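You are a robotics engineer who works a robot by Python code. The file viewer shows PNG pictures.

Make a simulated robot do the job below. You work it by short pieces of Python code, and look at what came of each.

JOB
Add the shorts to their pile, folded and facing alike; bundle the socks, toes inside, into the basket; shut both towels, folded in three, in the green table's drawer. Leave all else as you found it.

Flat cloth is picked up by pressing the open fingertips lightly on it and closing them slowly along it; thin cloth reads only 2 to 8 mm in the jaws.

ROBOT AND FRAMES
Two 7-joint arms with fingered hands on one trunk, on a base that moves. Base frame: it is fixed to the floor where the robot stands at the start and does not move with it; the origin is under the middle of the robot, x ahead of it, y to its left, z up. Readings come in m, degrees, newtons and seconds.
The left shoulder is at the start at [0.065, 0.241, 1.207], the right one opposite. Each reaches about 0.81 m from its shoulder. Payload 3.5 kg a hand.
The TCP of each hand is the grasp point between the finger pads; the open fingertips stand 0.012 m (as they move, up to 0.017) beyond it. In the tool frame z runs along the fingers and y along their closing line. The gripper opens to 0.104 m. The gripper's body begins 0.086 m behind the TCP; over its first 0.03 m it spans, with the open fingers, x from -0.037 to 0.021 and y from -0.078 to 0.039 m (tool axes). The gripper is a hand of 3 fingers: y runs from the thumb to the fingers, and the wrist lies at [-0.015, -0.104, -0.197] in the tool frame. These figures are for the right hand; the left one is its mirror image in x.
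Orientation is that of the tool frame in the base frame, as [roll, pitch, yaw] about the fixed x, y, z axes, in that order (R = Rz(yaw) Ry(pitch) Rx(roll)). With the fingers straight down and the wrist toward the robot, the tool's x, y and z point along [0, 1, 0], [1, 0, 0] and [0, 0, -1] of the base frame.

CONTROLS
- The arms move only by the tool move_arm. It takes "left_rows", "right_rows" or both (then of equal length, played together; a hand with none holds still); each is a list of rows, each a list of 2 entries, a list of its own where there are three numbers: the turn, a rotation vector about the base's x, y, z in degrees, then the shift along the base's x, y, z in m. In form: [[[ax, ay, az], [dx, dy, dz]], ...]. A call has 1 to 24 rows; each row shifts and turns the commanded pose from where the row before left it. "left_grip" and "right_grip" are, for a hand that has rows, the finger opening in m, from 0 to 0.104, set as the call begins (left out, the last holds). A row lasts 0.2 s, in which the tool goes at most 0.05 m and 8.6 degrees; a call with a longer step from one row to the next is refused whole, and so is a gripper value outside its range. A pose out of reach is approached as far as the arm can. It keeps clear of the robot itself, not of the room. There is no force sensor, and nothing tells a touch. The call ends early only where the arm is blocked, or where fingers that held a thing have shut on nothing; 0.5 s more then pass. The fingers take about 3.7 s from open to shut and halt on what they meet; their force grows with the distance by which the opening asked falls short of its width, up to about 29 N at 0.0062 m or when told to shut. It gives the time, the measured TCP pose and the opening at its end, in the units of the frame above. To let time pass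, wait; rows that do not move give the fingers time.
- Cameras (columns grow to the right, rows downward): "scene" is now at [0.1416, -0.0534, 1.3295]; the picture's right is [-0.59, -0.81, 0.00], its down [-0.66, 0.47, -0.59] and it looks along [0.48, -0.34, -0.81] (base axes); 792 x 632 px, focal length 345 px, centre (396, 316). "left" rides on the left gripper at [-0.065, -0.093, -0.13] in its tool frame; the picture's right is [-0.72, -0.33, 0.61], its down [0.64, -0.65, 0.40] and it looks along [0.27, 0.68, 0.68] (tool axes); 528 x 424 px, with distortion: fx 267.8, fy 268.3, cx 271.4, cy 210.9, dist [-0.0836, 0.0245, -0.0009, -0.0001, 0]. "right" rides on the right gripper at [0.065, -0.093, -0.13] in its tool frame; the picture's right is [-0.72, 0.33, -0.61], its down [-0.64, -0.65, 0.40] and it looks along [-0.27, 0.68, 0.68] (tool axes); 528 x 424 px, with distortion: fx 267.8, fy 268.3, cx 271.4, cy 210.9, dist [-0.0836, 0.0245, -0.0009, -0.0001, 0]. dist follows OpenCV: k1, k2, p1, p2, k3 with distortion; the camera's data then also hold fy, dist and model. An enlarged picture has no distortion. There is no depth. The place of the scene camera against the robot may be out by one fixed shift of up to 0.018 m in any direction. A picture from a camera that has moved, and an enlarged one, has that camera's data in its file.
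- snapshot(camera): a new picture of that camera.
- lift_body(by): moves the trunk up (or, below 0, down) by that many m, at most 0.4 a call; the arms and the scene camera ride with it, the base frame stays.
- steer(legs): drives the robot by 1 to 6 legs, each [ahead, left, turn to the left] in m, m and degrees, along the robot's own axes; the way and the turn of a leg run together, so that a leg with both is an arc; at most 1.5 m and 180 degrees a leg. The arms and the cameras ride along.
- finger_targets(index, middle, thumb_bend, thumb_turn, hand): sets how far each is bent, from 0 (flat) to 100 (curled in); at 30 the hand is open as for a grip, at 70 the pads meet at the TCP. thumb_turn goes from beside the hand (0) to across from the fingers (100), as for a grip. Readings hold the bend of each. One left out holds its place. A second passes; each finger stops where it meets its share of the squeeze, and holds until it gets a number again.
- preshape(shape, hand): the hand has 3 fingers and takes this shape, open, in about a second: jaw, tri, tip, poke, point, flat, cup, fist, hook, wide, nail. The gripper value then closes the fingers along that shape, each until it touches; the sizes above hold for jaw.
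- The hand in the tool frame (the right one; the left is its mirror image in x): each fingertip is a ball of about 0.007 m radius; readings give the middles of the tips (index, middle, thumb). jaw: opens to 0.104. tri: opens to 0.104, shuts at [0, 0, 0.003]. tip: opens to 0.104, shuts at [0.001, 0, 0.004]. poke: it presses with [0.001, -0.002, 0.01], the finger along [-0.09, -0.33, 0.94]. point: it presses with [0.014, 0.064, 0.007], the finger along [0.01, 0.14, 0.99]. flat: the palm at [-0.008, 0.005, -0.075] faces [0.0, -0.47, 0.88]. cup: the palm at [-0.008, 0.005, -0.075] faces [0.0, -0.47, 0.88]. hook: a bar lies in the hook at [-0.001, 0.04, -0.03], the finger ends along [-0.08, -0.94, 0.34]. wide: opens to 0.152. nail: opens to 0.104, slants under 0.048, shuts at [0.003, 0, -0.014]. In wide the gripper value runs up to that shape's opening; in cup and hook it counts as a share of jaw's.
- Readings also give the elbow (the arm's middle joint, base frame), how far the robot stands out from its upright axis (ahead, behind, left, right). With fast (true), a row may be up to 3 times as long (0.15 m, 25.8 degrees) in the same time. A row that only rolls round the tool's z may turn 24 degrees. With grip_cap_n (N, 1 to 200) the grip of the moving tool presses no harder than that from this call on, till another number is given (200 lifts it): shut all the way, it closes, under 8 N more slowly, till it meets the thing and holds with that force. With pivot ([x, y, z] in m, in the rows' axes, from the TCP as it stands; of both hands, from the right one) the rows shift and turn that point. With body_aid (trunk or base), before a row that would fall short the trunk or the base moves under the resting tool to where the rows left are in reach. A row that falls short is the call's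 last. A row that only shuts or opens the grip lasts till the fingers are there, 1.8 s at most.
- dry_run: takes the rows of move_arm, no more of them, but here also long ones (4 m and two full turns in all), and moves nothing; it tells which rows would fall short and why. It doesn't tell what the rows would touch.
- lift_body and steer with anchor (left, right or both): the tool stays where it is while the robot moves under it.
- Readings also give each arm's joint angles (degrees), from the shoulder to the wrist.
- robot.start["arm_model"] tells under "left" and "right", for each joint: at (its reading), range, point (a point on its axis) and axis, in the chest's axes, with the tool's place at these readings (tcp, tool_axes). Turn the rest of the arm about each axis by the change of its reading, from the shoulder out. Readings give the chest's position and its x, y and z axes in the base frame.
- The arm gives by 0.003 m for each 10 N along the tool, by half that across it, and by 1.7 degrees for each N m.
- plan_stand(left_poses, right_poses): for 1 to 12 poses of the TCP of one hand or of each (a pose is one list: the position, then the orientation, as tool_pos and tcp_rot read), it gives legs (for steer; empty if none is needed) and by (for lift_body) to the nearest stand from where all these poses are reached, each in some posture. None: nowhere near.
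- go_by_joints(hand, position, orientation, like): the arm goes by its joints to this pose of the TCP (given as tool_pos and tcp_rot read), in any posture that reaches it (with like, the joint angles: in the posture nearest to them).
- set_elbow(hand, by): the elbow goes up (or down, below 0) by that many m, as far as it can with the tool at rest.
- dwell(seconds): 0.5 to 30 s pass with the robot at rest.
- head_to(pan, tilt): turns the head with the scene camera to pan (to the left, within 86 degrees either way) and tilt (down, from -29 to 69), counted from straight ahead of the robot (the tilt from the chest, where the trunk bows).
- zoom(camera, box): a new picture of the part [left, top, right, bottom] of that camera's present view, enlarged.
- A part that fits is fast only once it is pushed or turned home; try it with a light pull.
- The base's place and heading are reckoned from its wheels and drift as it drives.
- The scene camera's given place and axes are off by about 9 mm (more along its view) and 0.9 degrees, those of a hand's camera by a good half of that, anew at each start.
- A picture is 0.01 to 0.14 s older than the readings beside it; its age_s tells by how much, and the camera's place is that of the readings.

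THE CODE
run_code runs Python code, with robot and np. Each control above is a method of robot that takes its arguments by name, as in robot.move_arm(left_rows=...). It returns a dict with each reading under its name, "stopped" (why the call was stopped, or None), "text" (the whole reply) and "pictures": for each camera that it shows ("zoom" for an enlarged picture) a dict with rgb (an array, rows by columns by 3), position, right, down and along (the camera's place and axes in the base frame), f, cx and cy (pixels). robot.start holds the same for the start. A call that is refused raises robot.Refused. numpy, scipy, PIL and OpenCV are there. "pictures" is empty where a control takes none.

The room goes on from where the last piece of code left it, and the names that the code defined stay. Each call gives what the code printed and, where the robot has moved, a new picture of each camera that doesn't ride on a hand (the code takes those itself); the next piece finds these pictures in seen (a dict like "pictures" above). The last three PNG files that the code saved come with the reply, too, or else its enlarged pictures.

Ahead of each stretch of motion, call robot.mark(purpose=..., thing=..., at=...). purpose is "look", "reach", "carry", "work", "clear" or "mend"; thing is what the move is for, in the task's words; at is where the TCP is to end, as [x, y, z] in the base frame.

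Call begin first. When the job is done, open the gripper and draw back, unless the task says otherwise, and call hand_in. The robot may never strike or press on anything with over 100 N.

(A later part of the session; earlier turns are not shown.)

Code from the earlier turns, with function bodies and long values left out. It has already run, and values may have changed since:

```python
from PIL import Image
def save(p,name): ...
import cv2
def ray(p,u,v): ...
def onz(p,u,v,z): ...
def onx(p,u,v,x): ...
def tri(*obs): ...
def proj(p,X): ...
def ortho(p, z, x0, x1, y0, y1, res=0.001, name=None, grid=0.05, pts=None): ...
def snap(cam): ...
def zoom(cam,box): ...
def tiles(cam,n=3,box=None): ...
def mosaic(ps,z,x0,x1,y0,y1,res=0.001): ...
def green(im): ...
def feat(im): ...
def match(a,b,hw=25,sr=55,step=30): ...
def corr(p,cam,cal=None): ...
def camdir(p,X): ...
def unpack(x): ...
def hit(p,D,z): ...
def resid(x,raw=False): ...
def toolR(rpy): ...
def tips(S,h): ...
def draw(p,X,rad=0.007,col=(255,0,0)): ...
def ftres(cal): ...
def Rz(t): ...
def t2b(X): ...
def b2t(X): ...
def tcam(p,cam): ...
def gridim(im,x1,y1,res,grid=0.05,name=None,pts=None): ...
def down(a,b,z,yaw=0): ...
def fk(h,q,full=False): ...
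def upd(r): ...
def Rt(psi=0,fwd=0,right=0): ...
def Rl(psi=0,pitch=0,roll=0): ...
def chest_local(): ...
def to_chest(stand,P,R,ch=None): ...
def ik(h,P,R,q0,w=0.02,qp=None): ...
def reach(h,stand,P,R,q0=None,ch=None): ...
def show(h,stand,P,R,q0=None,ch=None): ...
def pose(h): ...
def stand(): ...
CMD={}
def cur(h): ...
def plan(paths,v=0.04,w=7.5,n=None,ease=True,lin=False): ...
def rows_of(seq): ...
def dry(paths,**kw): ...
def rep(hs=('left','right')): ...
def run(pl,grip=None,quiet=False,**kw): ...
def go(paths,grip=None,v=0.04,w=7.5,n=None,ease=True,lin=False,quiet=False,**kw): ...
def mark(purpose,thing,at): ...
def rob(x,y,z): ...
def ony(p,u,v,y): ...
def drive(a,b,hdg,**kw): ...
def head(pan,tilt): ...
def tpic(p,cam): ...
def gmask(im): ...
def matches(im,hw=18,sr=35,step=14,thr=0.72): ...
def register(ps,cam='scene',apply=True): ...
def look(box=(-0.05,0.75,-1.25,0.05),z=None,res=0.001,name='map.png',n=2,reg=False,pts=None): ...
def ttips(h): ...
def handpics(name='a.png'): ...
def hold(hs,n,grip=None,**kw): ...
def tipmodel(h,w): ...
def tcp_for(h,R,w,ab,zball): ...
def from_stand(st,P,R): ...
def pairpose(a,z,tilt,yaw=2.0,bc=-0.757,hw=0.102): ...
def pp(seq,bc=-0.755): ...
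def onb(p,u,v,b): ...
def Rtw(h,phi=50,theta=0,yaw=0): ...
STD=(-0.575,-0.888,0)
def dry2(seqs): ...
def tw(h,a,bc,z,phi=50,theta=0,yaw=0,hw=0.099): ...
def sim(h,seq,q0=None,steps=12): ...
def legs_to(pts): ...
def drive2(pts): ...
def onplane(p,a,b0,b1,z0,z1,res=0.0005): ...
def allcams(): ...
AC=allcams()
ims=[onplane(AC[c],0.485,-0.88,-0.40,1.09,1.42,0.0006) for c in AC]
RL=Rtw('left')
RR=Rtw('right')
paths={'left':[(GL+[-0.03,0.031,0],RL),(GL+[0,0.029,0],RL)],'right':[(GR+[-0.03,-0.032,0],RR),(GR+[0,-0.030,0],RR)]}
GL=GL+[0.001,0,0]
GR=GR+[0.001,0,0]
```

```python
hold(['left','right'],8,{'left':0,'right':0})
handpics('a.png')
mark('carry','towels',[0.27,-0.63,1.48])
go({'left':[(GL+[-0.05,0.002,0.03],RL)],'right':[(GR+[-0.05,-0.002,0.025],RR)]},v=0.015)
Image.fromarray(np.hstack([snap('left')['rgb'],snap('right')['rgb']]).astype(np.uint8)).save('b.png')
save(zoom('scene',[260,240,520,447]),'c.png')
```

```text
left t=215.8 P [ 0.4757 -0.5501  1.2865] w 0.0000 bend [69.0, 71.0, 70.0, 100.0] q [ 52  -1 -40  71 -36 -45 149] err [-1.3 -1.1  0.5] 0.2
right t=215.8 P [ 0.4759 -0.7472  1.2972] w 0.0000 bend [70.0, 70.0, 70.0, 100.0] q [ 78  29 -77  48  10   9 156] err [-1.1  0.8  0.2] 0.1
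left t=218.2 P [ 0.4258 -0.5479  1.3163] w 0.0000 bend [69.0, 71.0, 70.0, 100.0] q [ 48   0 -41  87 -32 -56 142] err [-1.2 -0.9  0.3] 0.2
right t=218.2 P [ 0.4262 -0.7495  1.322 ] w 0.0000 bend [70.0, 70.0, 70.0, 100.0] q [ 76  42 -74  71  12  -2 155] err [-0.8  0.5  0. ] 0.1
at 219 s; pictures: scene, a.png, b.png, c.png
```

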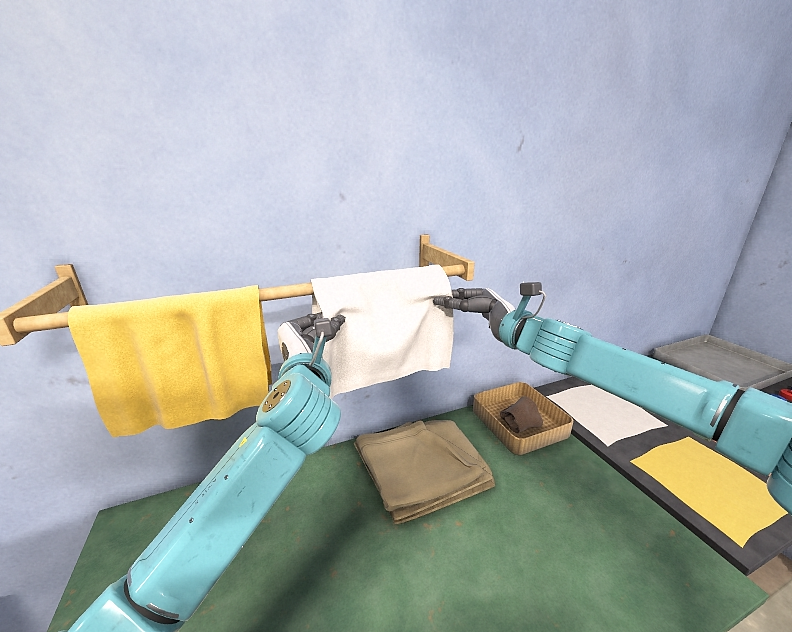

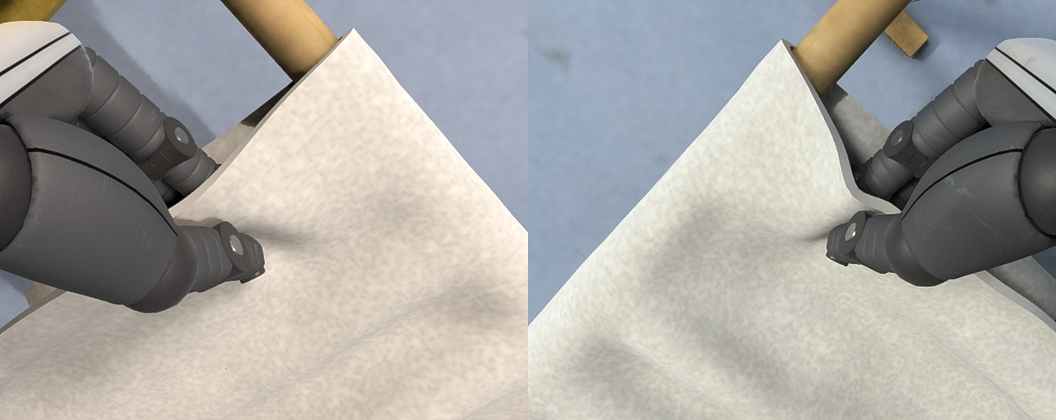

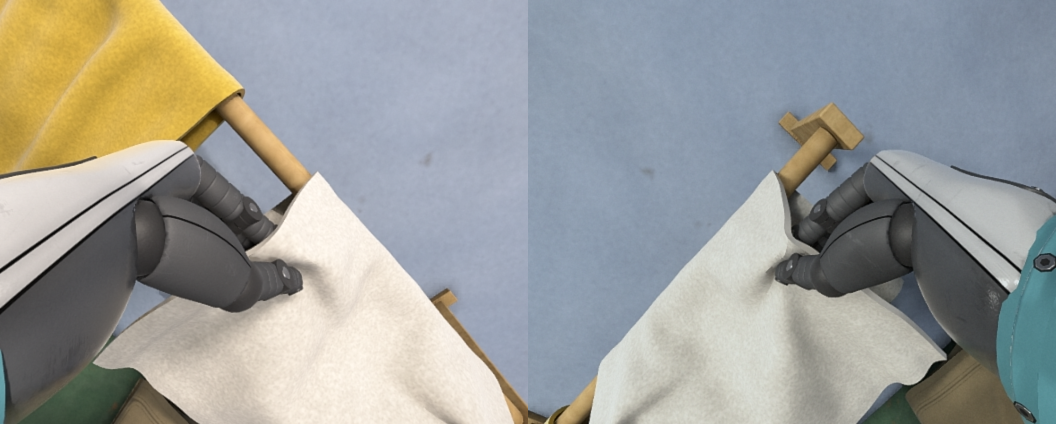

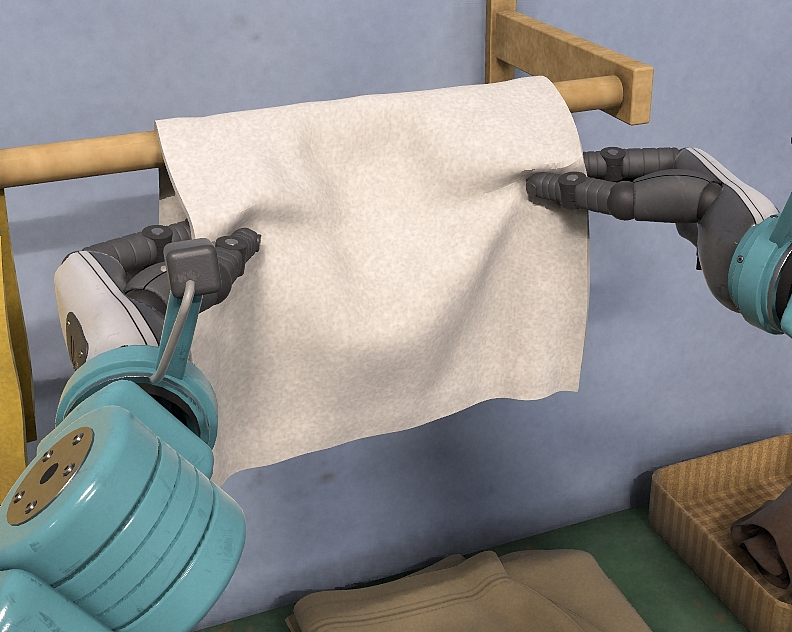

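```python
HW=0.1045;bc=-0.6485
def tws(seq,hw=None):
    return {h:[tw(h,*q,hw=HW if hw is None else hw) for q in seq] for h in('left','right')}
paths=tws([(0.385,bc,1.39,50,0,0),(0.32,bc,1.50,50,-5,0),(0.27,bc,1.585,50,-12,0),(0.24,bc,1.60,50,-14,0)])
if dry(paths):
    go(paths,v=0.028)
    Image.fromarray(np.hstack([snap('left')['rgb'],snap('right')['rgb']]).astype(np.uint8)).save('b.png')
```

```text
dry 10 rows: every row is in reach
left t=223.3 P [ 0.2379 -0.5447  1.6003] w 0.0000 bend [69.0, 71.0, 70.0, 100.0] q [  86   -1  -51  112  -16 -100  133] err [-2.1 -0.7  0.3] 0.3
right t=223.3 P [ 0.2385 -0.7523  1.5999] w 0.0000 bend [70.0, 70.0, 70.0, 100.0] q [112  70 -81 110  44 -18 144] err [-1.5  0.7 -0.1] 0.3
at 224 s; pictures: scene, b.png
```

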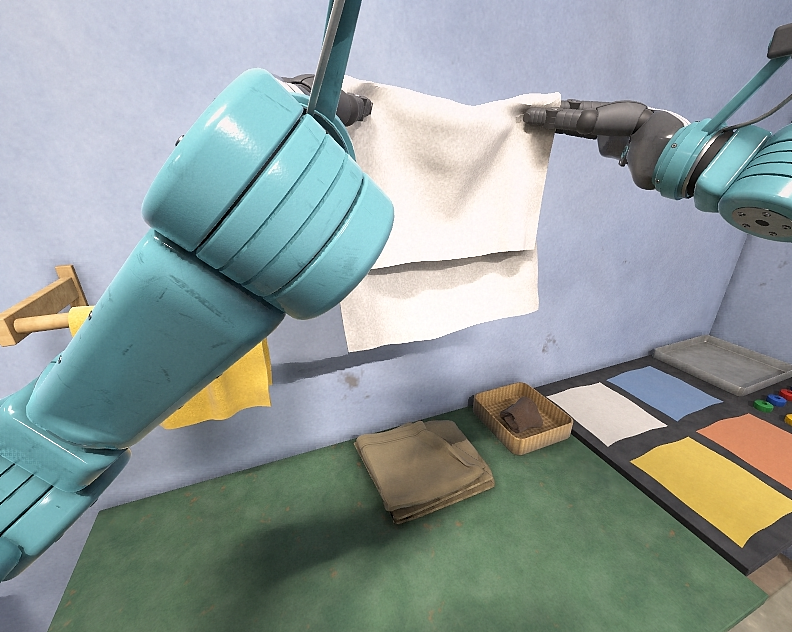

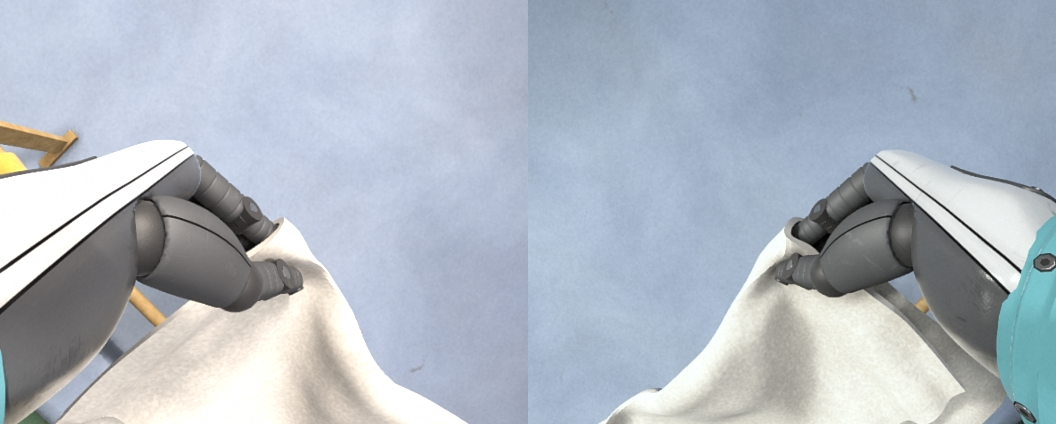

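```python
Pq=snap('scene');q=tpic(Pq,'scene')
for A in (0.23,0.25,0.27):
    print(A,'short BR',onx(q,533,249,A),'short mid',onx(q,400,266,A),'long BR',onx(q,538,313,A),'long BL',onx(q,349,352,A),'top mid',onx(q,478,106,A),'top R',onx(q,560,93,A))
qr=tpic(snap('right'),'right');ql=tpic(snap('left'),'left')
print('short BR',tri((q,533,249),(qr,434,390)))
im=onplane([tpic(p,'scene') for p in [Pq]+tiles('scene',3,(300,50,600,380))],0.25,-0.85,-0.45,1.22,1.68,0.0006);Image.fromarray(im).save('a.png')
```

```text
0.23 short BR [ 0.23   -0.7661  1.453 ] short mid [ 0.23   -0.5871  1.4509] long BR [ 0.23   -0.7914  1.3625] long BL [ 0.23   -0.5252  1.3595] top mid [ 0.23   -0.6706  1.6022] top R [ 0.23   -0.7715  1.6185]
0.25 short BR [ 0.25   -0.7851  1.4473] short mid [ 0.25   -0.5954  1.4451] long BR [ 0.25   -0.812   1.3514] long BL [ 0.25   -0.5297  1.3483] top mid [ 0.25   -0.6839  1.6055] top R [ 0.25   -0.7909  1.6227]
0.27 short BR [ 0.27   -0.8041  1.4416] short mid [ 0.27   -0.6036  1.4393] long BR [ 0.27   -0.8325  1.3403] long BL [ 0.27   -0.5342  1.337 ] top mid [ 0.27   -0.6972  1.6087] top R [ 0.27   -0.8102  1.627 ]
short BR (array([ 0.2329, -0.7671,  1.4536]), array([0.0017, 0.0017]))
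at 227 s; pictures: a.png
```

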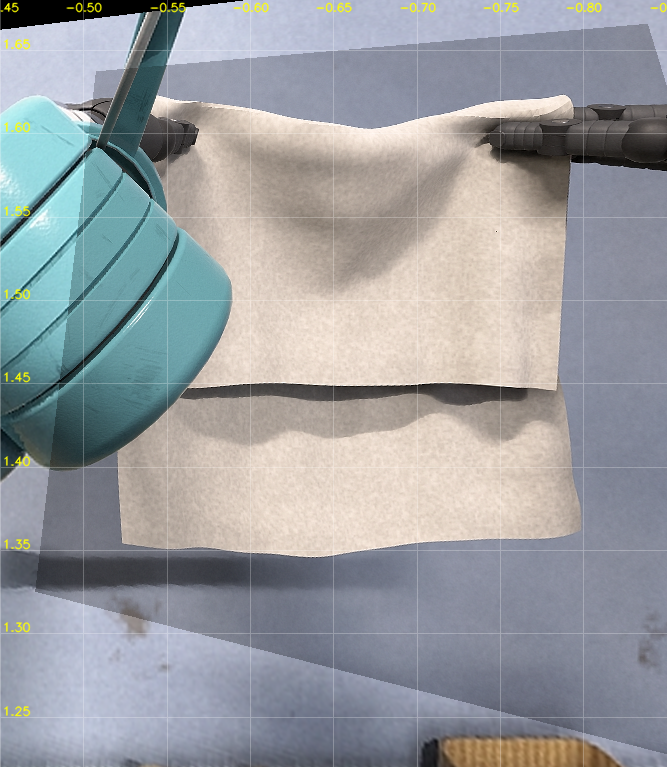

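```python
HW=0.1055;FLR=0.672;BC=-0.888
seq=[(-0.10,BC,1.35,50,15,0),(-0.17,BC,1.12,50,55,0),(-0.215,BC,0.98,50,75,0),(-0.065,BC,0.805,50,80,0),(-0.20,BC,0.715,45,70,0)]
dry2({h:[from_stand(STD,*tw(h,*q,hw=HW)) for q in seq]+[from_stand(STD,*tw(h,-0.2,BC,0.73,25,70,hw=0.14))] for h in('left','right')})
paths={h:[from_stand(STD,*tw(h,*q,hw=HW)) for q in seq[:2]] for h in('left','right')}
print(paths['left'][0][0],paths['left'][1][0],paths['right'][1][0])
dry(paths)
```

```text
every row is in reach
[ 0.2657 -0.4097  1.35  ] [ 0.1975 -0.3937  1.12  ] [ 0.1492 -0.5991  1.12  ]
dry 15 rows: every row is in reach
at 227 s; pictures: scene
```

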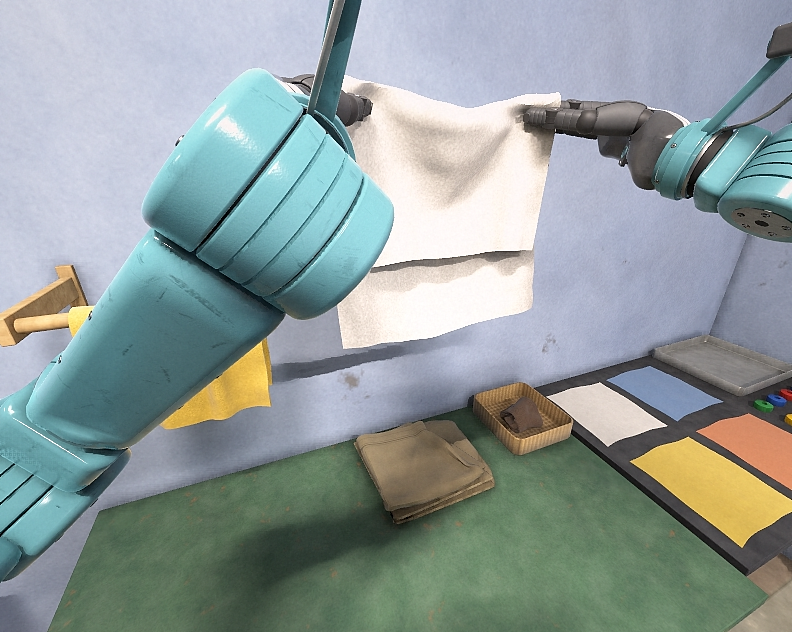

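```python
mark('carry','towels',[-0.215,-0.99,0.98])
go(paths,v=0.035,w=6)
head(0,62)
drive2([(-0.50,-0.45,-4),STD])
PS=look((-0.4,0.5,-1.25,-0.5),n=2,reg=True);rep();print(stand())
save(zoom('scene',[226,230,566,501]),'a.png')
```

```text
left t=231.1 P [ 0.1961 -0.3939  1.1196] w 0.0000 bend [70.0, 72.0, 70.0, 100.0] q [ 22  32 -34 138  26 -96 139] err [-1.5 -0.2 -0.4] 0.1
right t=231.1 P [ 0.1478 -0.598   1.1195] w 0.0000 bend [70.0, 71.0, 70.0, 100.0] q [ 40  46 -55 138  32 -86 158] err [-1.4  1.1 -0.5] 0.1
drive None stand [-0.5691 -0.8981  0.7603] t 237.4
reg n 520/568 scale 0.9991 dth -0.18 shift at centre [5.9 2.1] mm centre [ 0.41 -0.67]
left t=237.4 P [-0.1654 -0.7816  1.12  ] w 0.0000 bend [70.0, 72.0, 70.0, 100.0] q [ 22  32 -34 138  26 -96 139]
right t=237.4 P [-0.1631 -0.9913  1.1197] w 0.0000 bend [70.0, 71.0, 70.0, 100.0] q [ 40  46 -55 138  32 -86 158]
[-0.5639 -0.8929  0.5801]
at 240 s; pictures: scene, map.png, a.png
```

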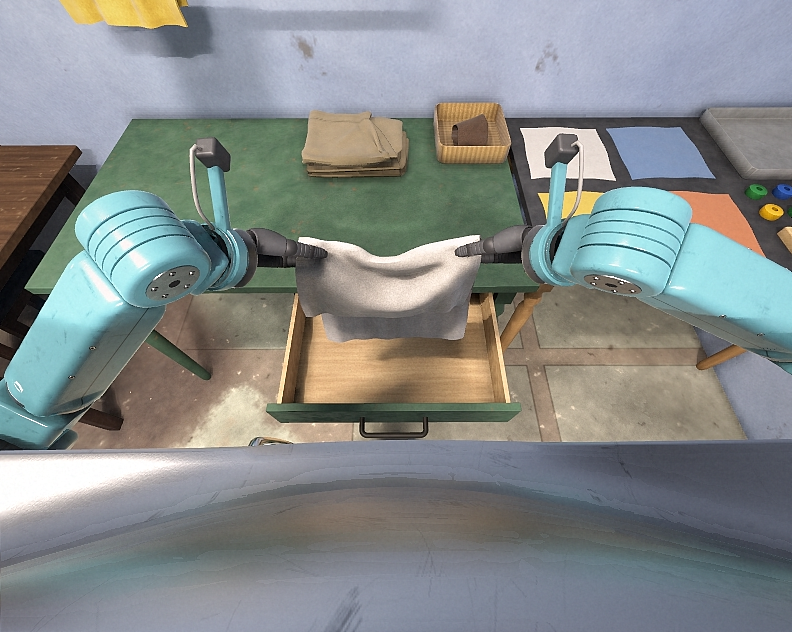

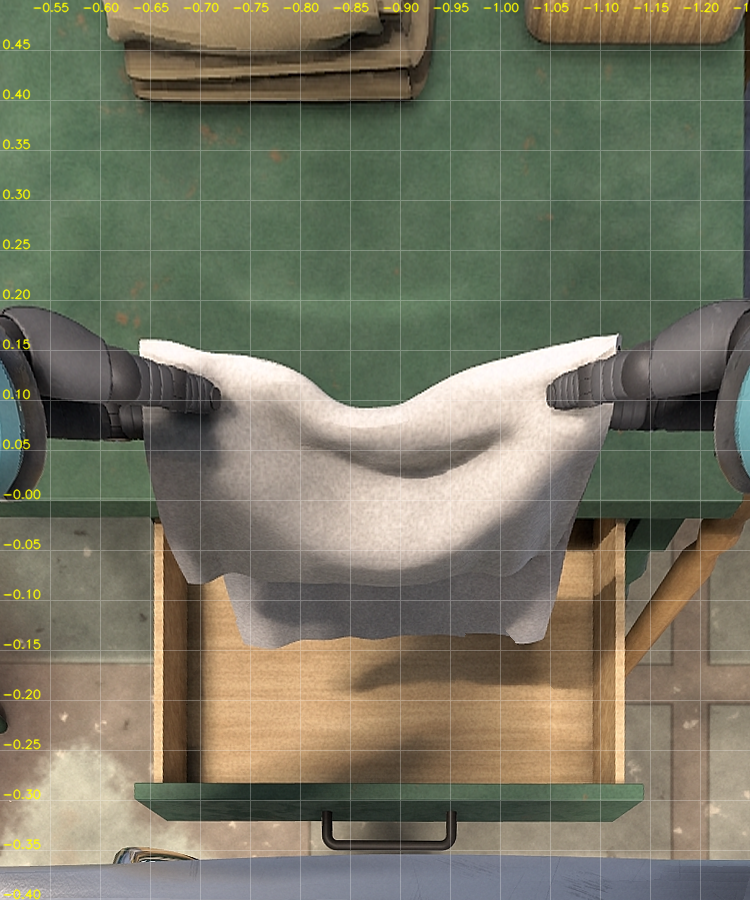

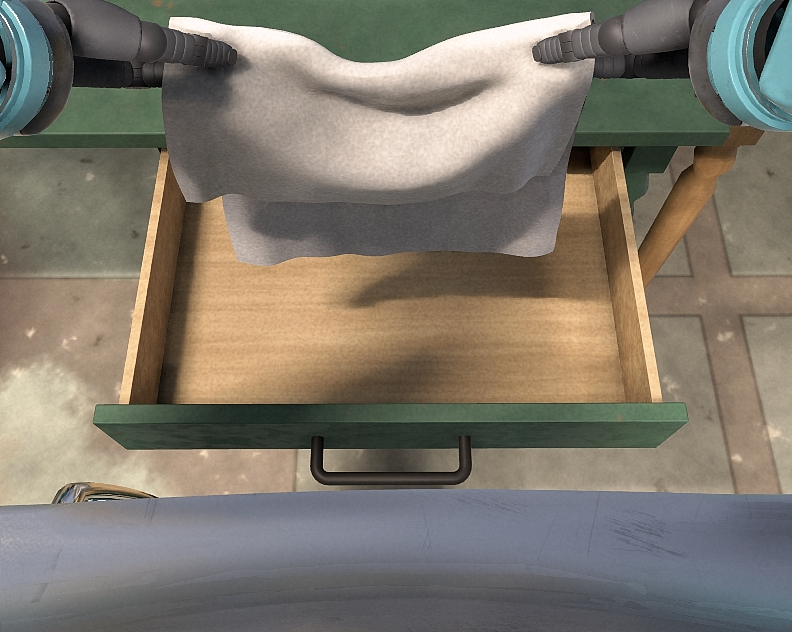

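```python
HW=0.1095;BC=-0.887
paths=tws([(-0.19,BC,1.05,50,66,0),(-0.222,BC,0.975,50,76,0)])
if dry(paths):
    go(paths,v=0.02,w=4)
    Pq=snap('scene');q=tpic(Pq,'scene');Zq=zoom('scene',[260,250,540,473]);tZq=tpic(Zq,'scene');save(Zq,'a.png')
    Lq=snap('left');Rq=snap('right')
    Image.fromarray(np.hstack([Lq['rgb'],Rq['rgb']]).astype(np.uint8)).save('b.png')
```

```text
dry 6 rows: every row is in reach
left t=242.7 P [-0.2211 -0.7768  0.9757] w 0.0000 bend [70.0, 72.0, 70.0, 100.0] q [ 10  33 -36 124  32 -88 136] err [0.9 0.7 0.7] 0.2
right t=242.7 P [-0.2216 -0.996   0.975 ] w 0.0000 bend [70.0, 71.0, 70.0, 100.0] q [ 28  45 -60 125  37 -77 155] err [0.4 0.5 0. ] 0.2
at 244 s; pictures: scene, a.png, b.png
```

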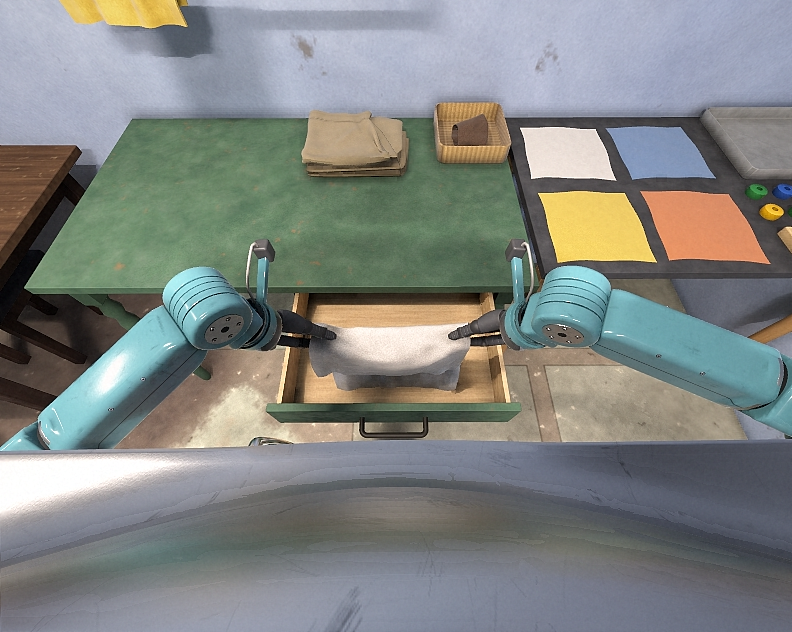

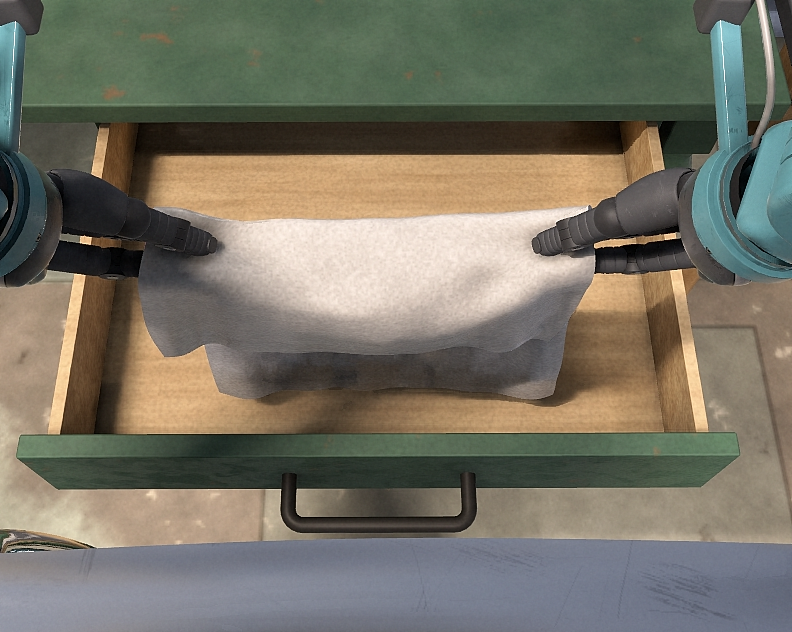

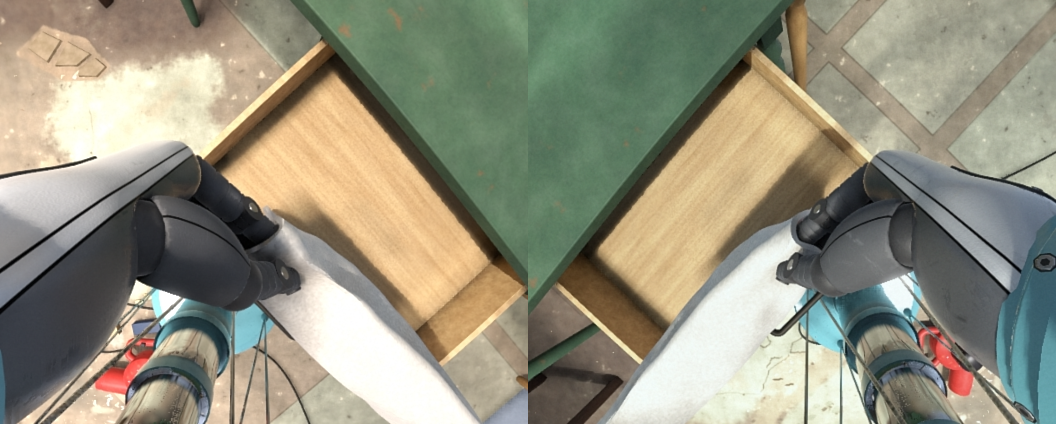

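```python
tLq=tpic(Lq,'left');tRq=tpic(Rq,'right')
bx=(-1.5,-0.3,-1.5,-0.2)
ZLb=tpic(zoom('left',[40,250,340,424]),'left');ZRb=tpic(zoom('right',[230,230,528,424]),'right')
a=gridim(mosaic([tLq,ZLb],0.03,*bx,0.002),bx[1],bx[3],0.002,grid=0.1,pts=[stand()]);b=gridim(mosaic([tRq,ZRb],0.03,*bx,0.002),bx[1],bx[3],0.002,grid=0.1,pts=[stand()])
Image.fromarray(np.hstack([a,b])).save('a.png')
# drawer floor height by stereo on the wood grain
best=[]
for zf in np.arange(0.660,0.684,0.002):
    A_=cv2.cvtColor(mosaic([tLq],zf,-0.10,0.0,-1.05,-0.72),cv2.COLOR_RGB2GRAY).astype(np.float32);B_=cv2.cvtColor(mosaic([tZq],zf,-0.10,0.0,-1.05,-0.72),cv2.COLOR_RGB2GRAY).astype(np.float32)
    hp=lambda g:cv2.GaussianBlur(g,(0,0),1.2)-cv2.GaussianBlur(g,(0,0),6)
    best.append((round(zf,3),round(float(np.corrcoef(hp(A_).ravel(),hp(B_).ravel())[0,1]),2)))
print(best)
print('right floor edge',onb(tLq,420,326,-1.128),onb(tLq,490,260,-1.128),'left',onb(tRq,80,262,-0.647))
for z_ in (0.68,0.69,0.70): print(z_,'B corners',onz(tZq,220,393,z_),onz(tZq,553,394,z_),onz(tZq,390,388,z_))
print('short corners',onz(tZq,165,357,0.835),onz(tZq,400,353,0.835))
```

```text
[(np.float64(0.66), 0.05), (np.float64(0.662), 0.06), (np.float64(0.664), 0.08), (np.float64(0.666), 0.1), (np.float64(0.668), 0.12), (np.float64(0.67), 0.14), (np.float64(0.672), 0.15), (np.float64(0.674), 0.17), (np.float64(0.676), 0.18), (np.float64(0.678), 0.18), (np.float64(0.68), 0.18), (np.float64(0.682), 0.18), (np.float64(0.684), 0.17)]
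right floor edge [-0.1554 -1.128   0.6697] [ 0.0289 -1.128   0.6667] left [ 0.0084 -0.647   0.6347]
0.68 B corners [-0.2149 -0.7539  0.68  ] [-0.2174 -1.0371  0.68  ] [-0.2114 -0.8986  0.68  ]
0.69 B corners [-0.2181 -0.7556  0.69  ] [-0.2206 -1.0354  0.69  ] [-0.2146 -0.8985  0.69  ]
0.7 B corners [-0.2213 -0.7573  0.7   ] [-0.2238 -1.0336  0.7   ] [-0.2179 -0.8984  0.7   ]
short corners [-0.2385 -0.7399  0.835 ] [-0.2365 -0.9047  0.835 ]
at 244 s; pictures: a.png
```

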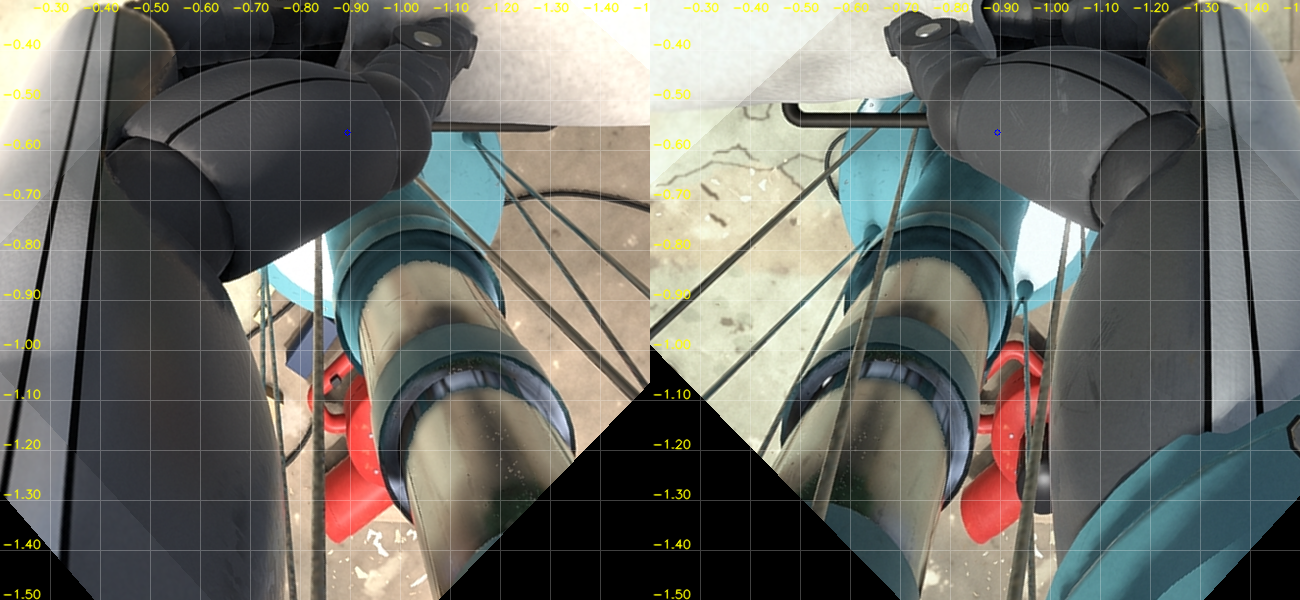

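```python
mark('work','towels',[-0.068,-0.996,0.812])
paths=tws([(-0.208,BC,0.958,50,77,0),(-0.14,BC,0.886,50,79,0),(-0.068,BC,0.814,50,80,0)])
if dry(paths):
    go(paths,v=0.016,w=4)
    Zq=zoom('scene',[260,230,540,453]);tZq=tpic(Zq,'scene');save(Zq,'a.png')
    Image.fromarray(np.hstack([snap('left')['rgb'],snap('right')['rgb']]).astype(np.uint8)).save('b.png')
    PS=look((-0.32,0.05,-1.16,-0.62),z=FLR+0.004,res=0.0006,n=3)
```

```text
dry 7 rows: every row is in reach
left t=248.0 P [-0.0677 -0.7768  0.8142] w 0.0000 bend [70.0, 72.0, 70.0, 100.0] q [ 34  11 -40  49  39 -58 106] err [0.3 0.7 0.2] 0.4
right t=248.0 P [-0.0682 -0.9961  0.8147] w 0.0000 bend [70.0, 71.0, 70.0, 100.0] q [ 40  16 -61  51  52 -52 116] err [-0.2  0.4  0.7] 0.2
at 248 s; pictures: scene, a.png, b.png, map.png
```

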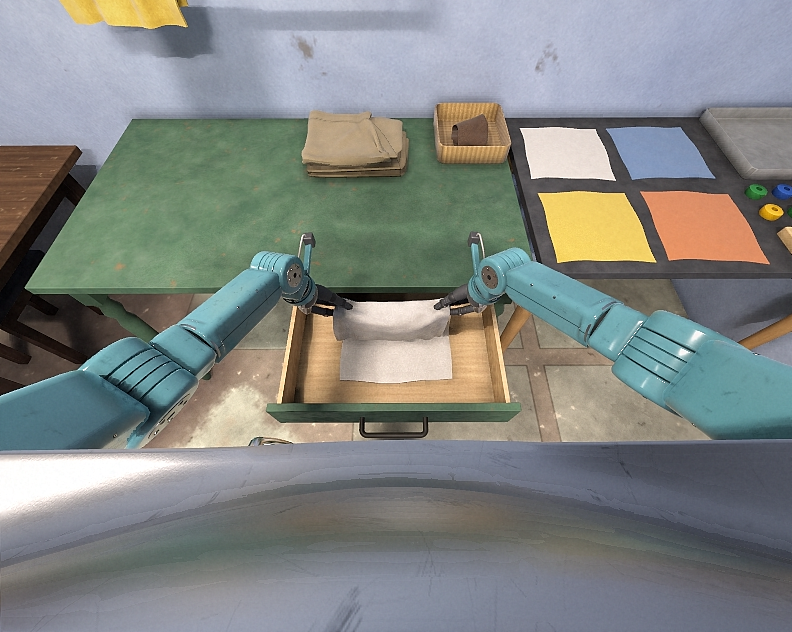

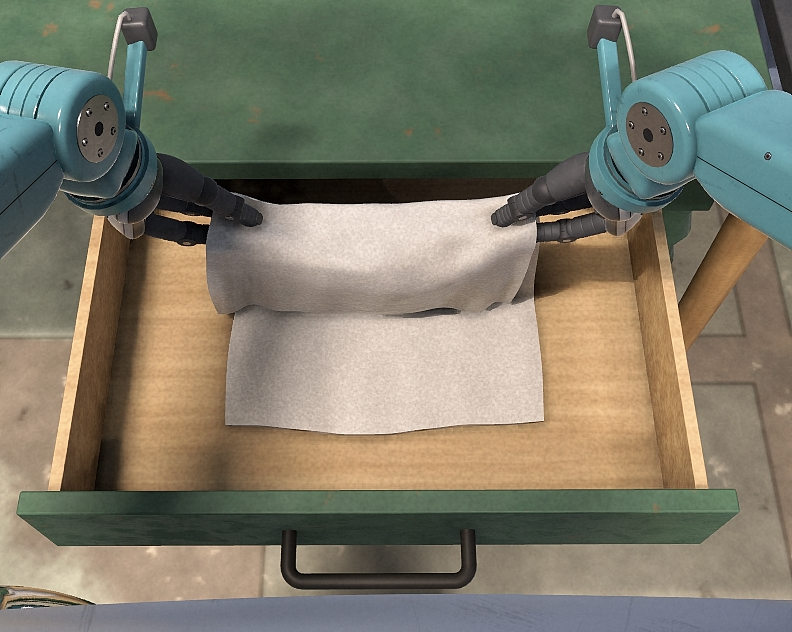

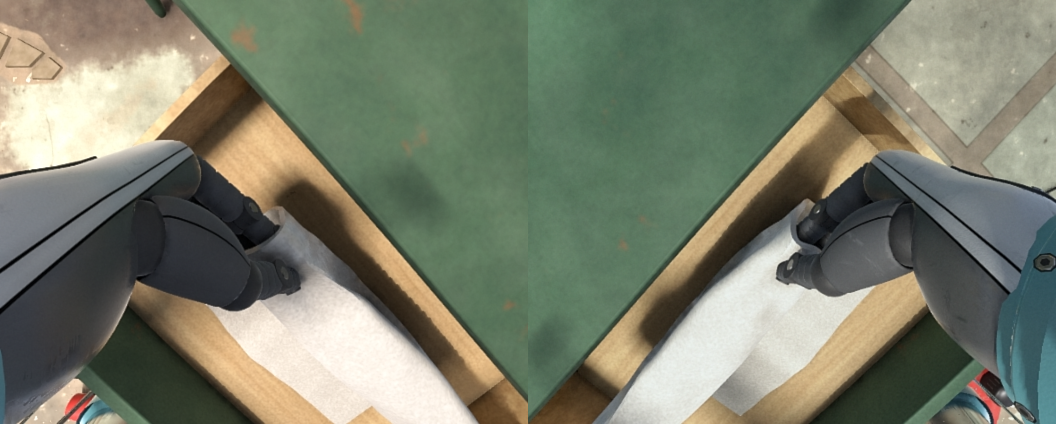

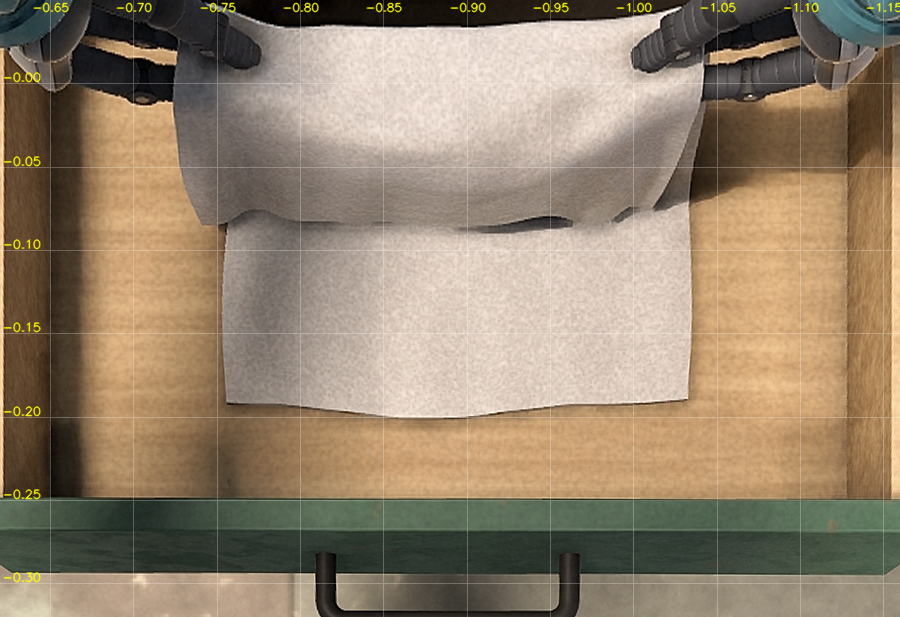

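```python
mark('work','towels',[-0.19,-0.998,0.715])
BC=-0.889
paths=tws([(-0.085,BC,0.797,50,79,0),(-0.135,BC,0.752,48,76,0),(-0.188,BC,0.716,45,72,0)])
if dry(paths):
    go(paths,v=0.015,w=4)
    Zq=zoom('scene',[260,250,540,473]);save(Zq,'a.png')
    Image.fromarray(np.hstack([snap('left')['rgb'],snap('right')['rgb']]).astype(np.uint8)).save('b.png')
    PS=look((-0.32,0.05,-1.16,-0.62),z=FLR+0.012,res=0.0006,n=3)
```

```text
dry 6 rows: every row is in reach
left t=251.0 P [-0.1871 -0.7789  0.7166] w 0.0000 bend [70.0, 72.0, 70.0, 100.0] q [ 12  13 -43  59  16 -40 123] err [0.9 0.6 0.6] 0.2
right t=251.0 P [-0.1881 -0.9979  0.7157] w 0.0000 bend [70.0, 71.0, 70.0, 100.0] q [ 20  18 -63  59  18 -37 141] err [-0.1  0.6 -0.3] 0.3
at 251 s; pictures: scene, a.png, b.png, map.png
```

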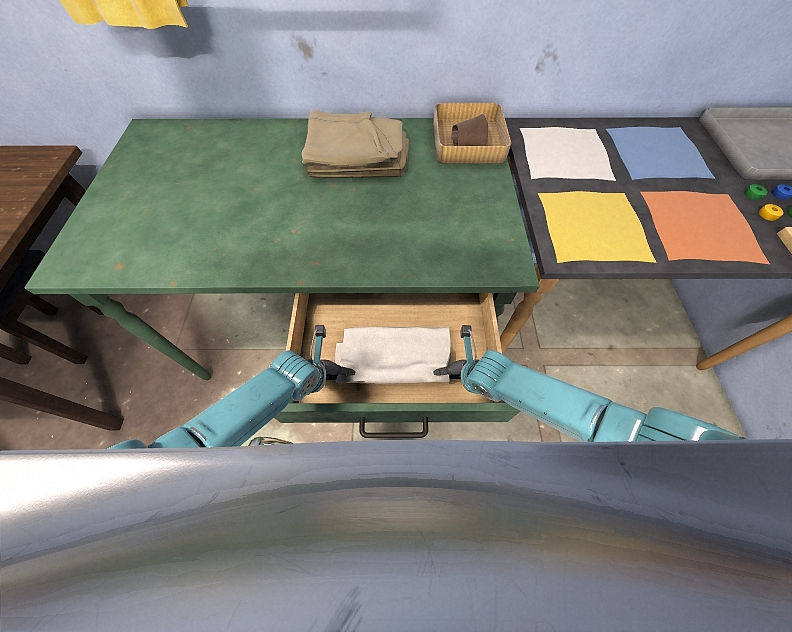

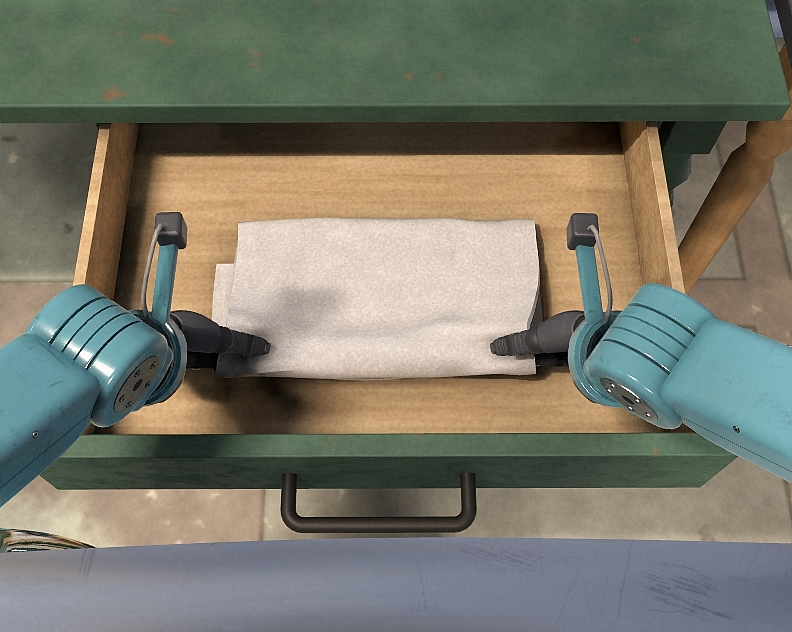

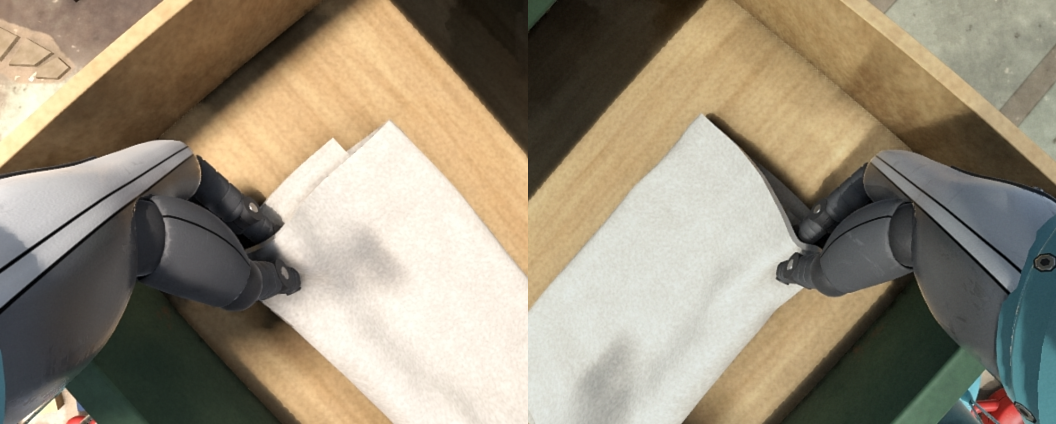

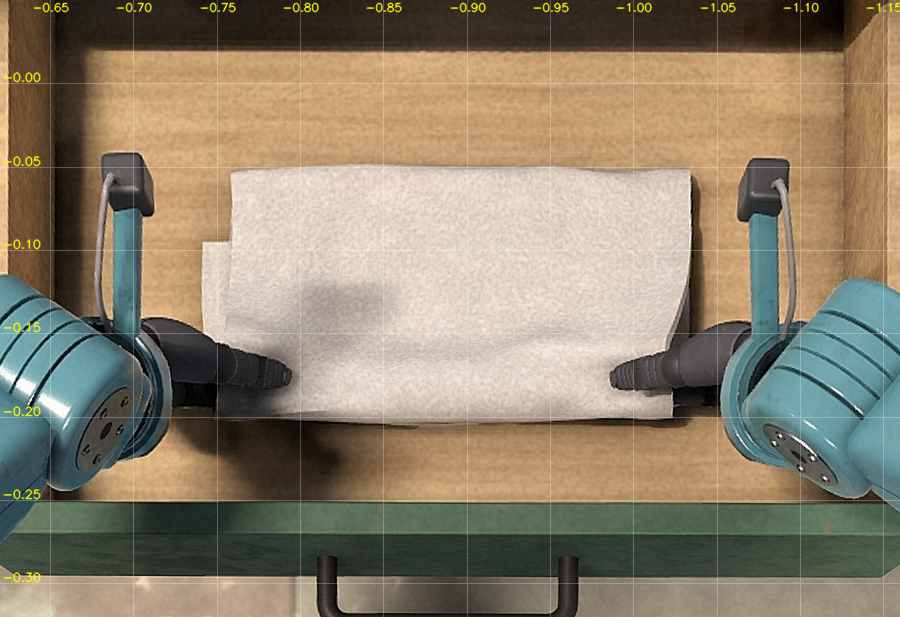

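```python
def release(a,z,bc,hw):
    p1={h:[tw(h,a,bc,z+0.003,42,72,hw=hw+0.003)] for h in('left','right')}
    p2={h:[tw(h,a,bc,z+0.004,28,72,hw=hw+0.040),tw(h,a,bc,z+0.03,22,72,hw=hw+0.052),tw(h,a+0.01,bc,z+0.13,28,62,hw=hw+0.055)] for h in('left','right')}
    if not dry({h:p1[h]+p2[h] for h in p1}): return
    mark('clear','towels',p2['right'][-1][0])
    run(plan(p1,n=4,ease=False),grip={'left':0.034,'right':0.034},quiet=True)
    CM=dict(CMD)
    a_=plan({h:q[:2] for h,q in p2.items()},v=0.011,w=3.5,ease=False);CMD.update({h:a_[h][-1] for h in a_})
    b_=plan({h:q[2:] for h,q in p2.items()},v=0.03,w=5);CMD.update(CM)
    run({h:a_[h]+b_[h][1:] for h in a_})
release(-0.188,0.716,BC,HW)
Zq=zoom('scene',[280,270,520,461]);save(Zq,'a.png')
Image.fromarray(np.hstack([snap('left')['rgb'],snap('right')['rgb']]).astype(np.uint8)).save('b.png')
PS=look((-0.32,0.05,-1.16,-0.62),z=FLR+0.012,res=0.0006,n=3)
```

```text
dry 7 rows: every row is in reach
left t=255.3 P [-0.1771 -0.7233  0.847 ] w 0.0343 bend [57.0, 57.0, 57.0, 100.0] q [  2  22 -39 100  -8 -71 136] err [0.9 1.2 1. ] 0.2
right t=255.3 P [-0.1782 -1.0528  0.8463] w 0.0353 bend [57.0, 57.0, 56.0, 100.0] q [ 14  31 -58 100  -2 -74 154] err [-0.2  0.7  0.3] 0.2
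at 255 s; pictures: scene, a.png, b.png, map.png
```

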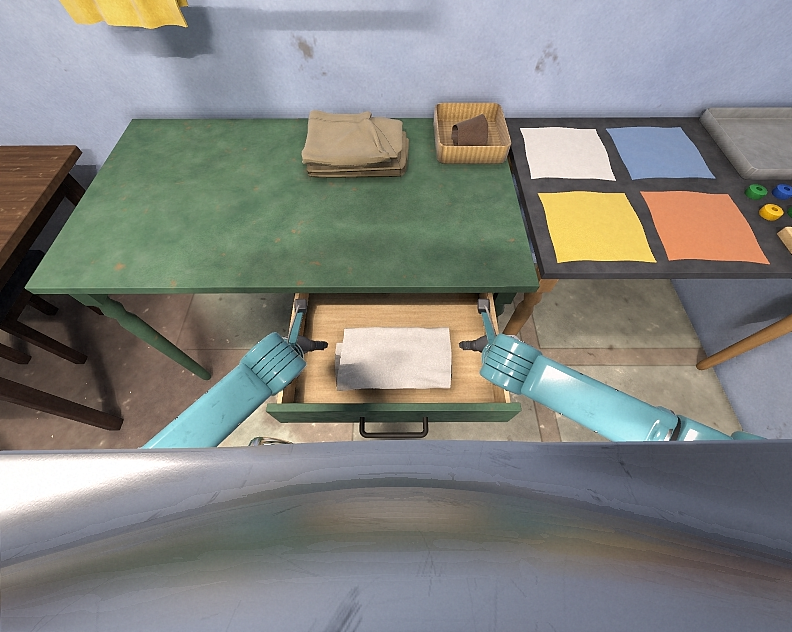

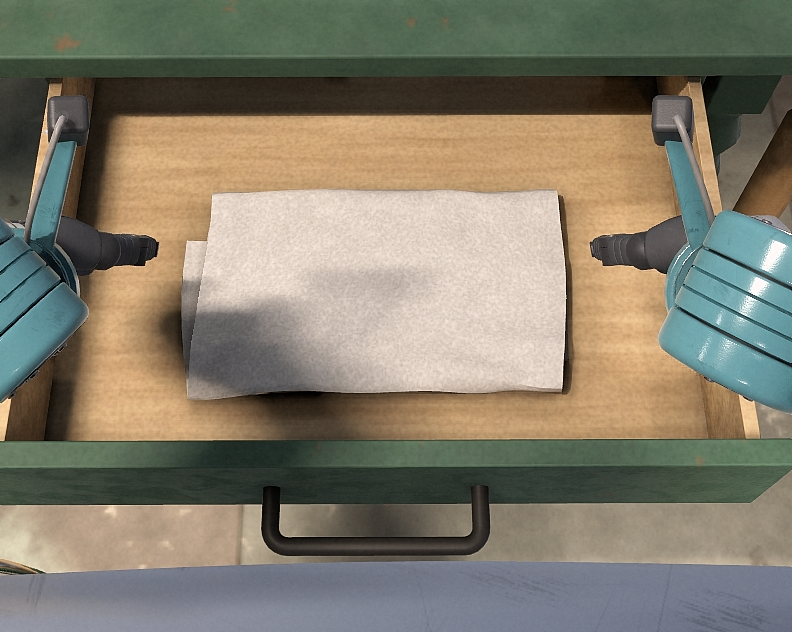

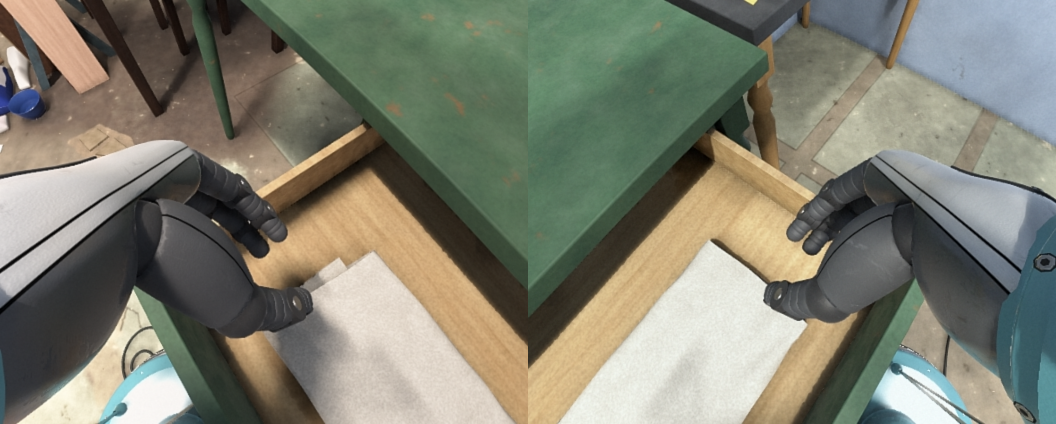

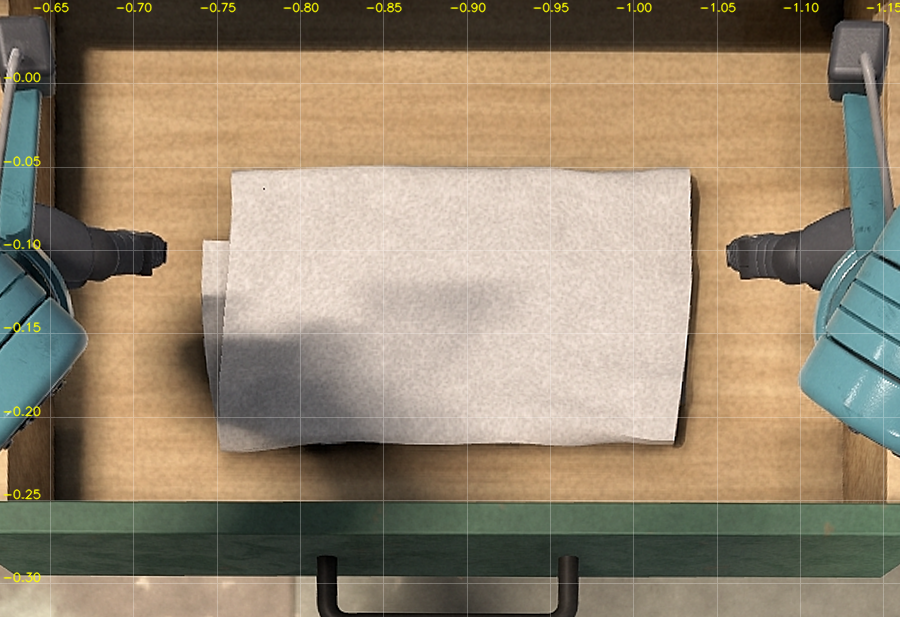

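```python
STY=(-0.235,-0.34,0)
paths={h:[from_stand(STY,*tw(h,0.365,-0.312,1.285,hw=0.138))] for h in('left','right')}
if dry(paths,v=0.045,w=8):
    mark('reach','towels',[0.47,-0.41,1.285])
    go(paths,grip={'left':0.042,'right':0.042},v=0.045,w=8)
    drive2([(-0.50,-0.42,0),STY])
    head(0,28)
    PS=look((0,0.75,-1.25,0.0),n=2,reg=True);rep();print(stand())
    AC={'left':[tpic(p,'left') for p in [snap('left')]+tiles('left',2)],'right':[tpic(p,'right') for p in [snap('right')]+tiles('right',2)],'scene':[tpic(p,'scene') for p in [snap('scene')]+tiles('scene',3,(200,180,600,440))]}
    ims=[onplane(AC[c],0.483,-0.55,-0.07,1.09,1.42,0.0006) for c in AC]
    Image.fromarray(ims[0]).save('a.png');Image.fromarray(ims[1]).save('b.png');Image.fromarray(ims[2]).save('c.png')
    for c in AC: print(c,AC[c][0]['position'])
```

```text
dry 13 rows: every row is in reach
left t=258.4 P [ 0.0351 -0.721   1.2857] w 0.0409 bend [54.0, 54.0, 55.0, 100.0] q [ 32  33 -27 110   1 -37 129] err [0.8 0.1 0.7] 0.1
right t=258.4 P [ 0.0377 -0.9962  1.286 ] w 0.0416 bend [54.0, 54.0, 55.0, 100.0] q [ 41  32 -43 110 -11 -45 145] err [0.6 1.  1. ] 0.5
drive None stand [-0.2417 -0.3418 -0.5199] t 263.2
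reg n 439/455 scale 1.0002 dth -0.11 shift at centre [ -6.2 -15.3] mm centre [ 0.5  -0.46]
left t=264.6 P [ 0.3629 -0.1942  1.2858] w 0.0409 bend [54.0, 54.0, 55.0, 100.0] q [ 32  33 -27 110   1 -37 129]
right t=264.6 P [ 0.3595 -0.4695  1.2851] w 0.0416 bend [54.0, 54.0, 55.0, 100.0] q [ 41  32 -43 110 -10 -44 145]
[-0.2474 -0.3557 -0.63  ]
left [ 0.2164 -0.1526  1.3482]
right [ 0.1973 -0.5094  1.354 ]
scene [-0.1183 -0.356   1.5405]
at 265 s; pictures: scene, a.png, b.png, c.png
```

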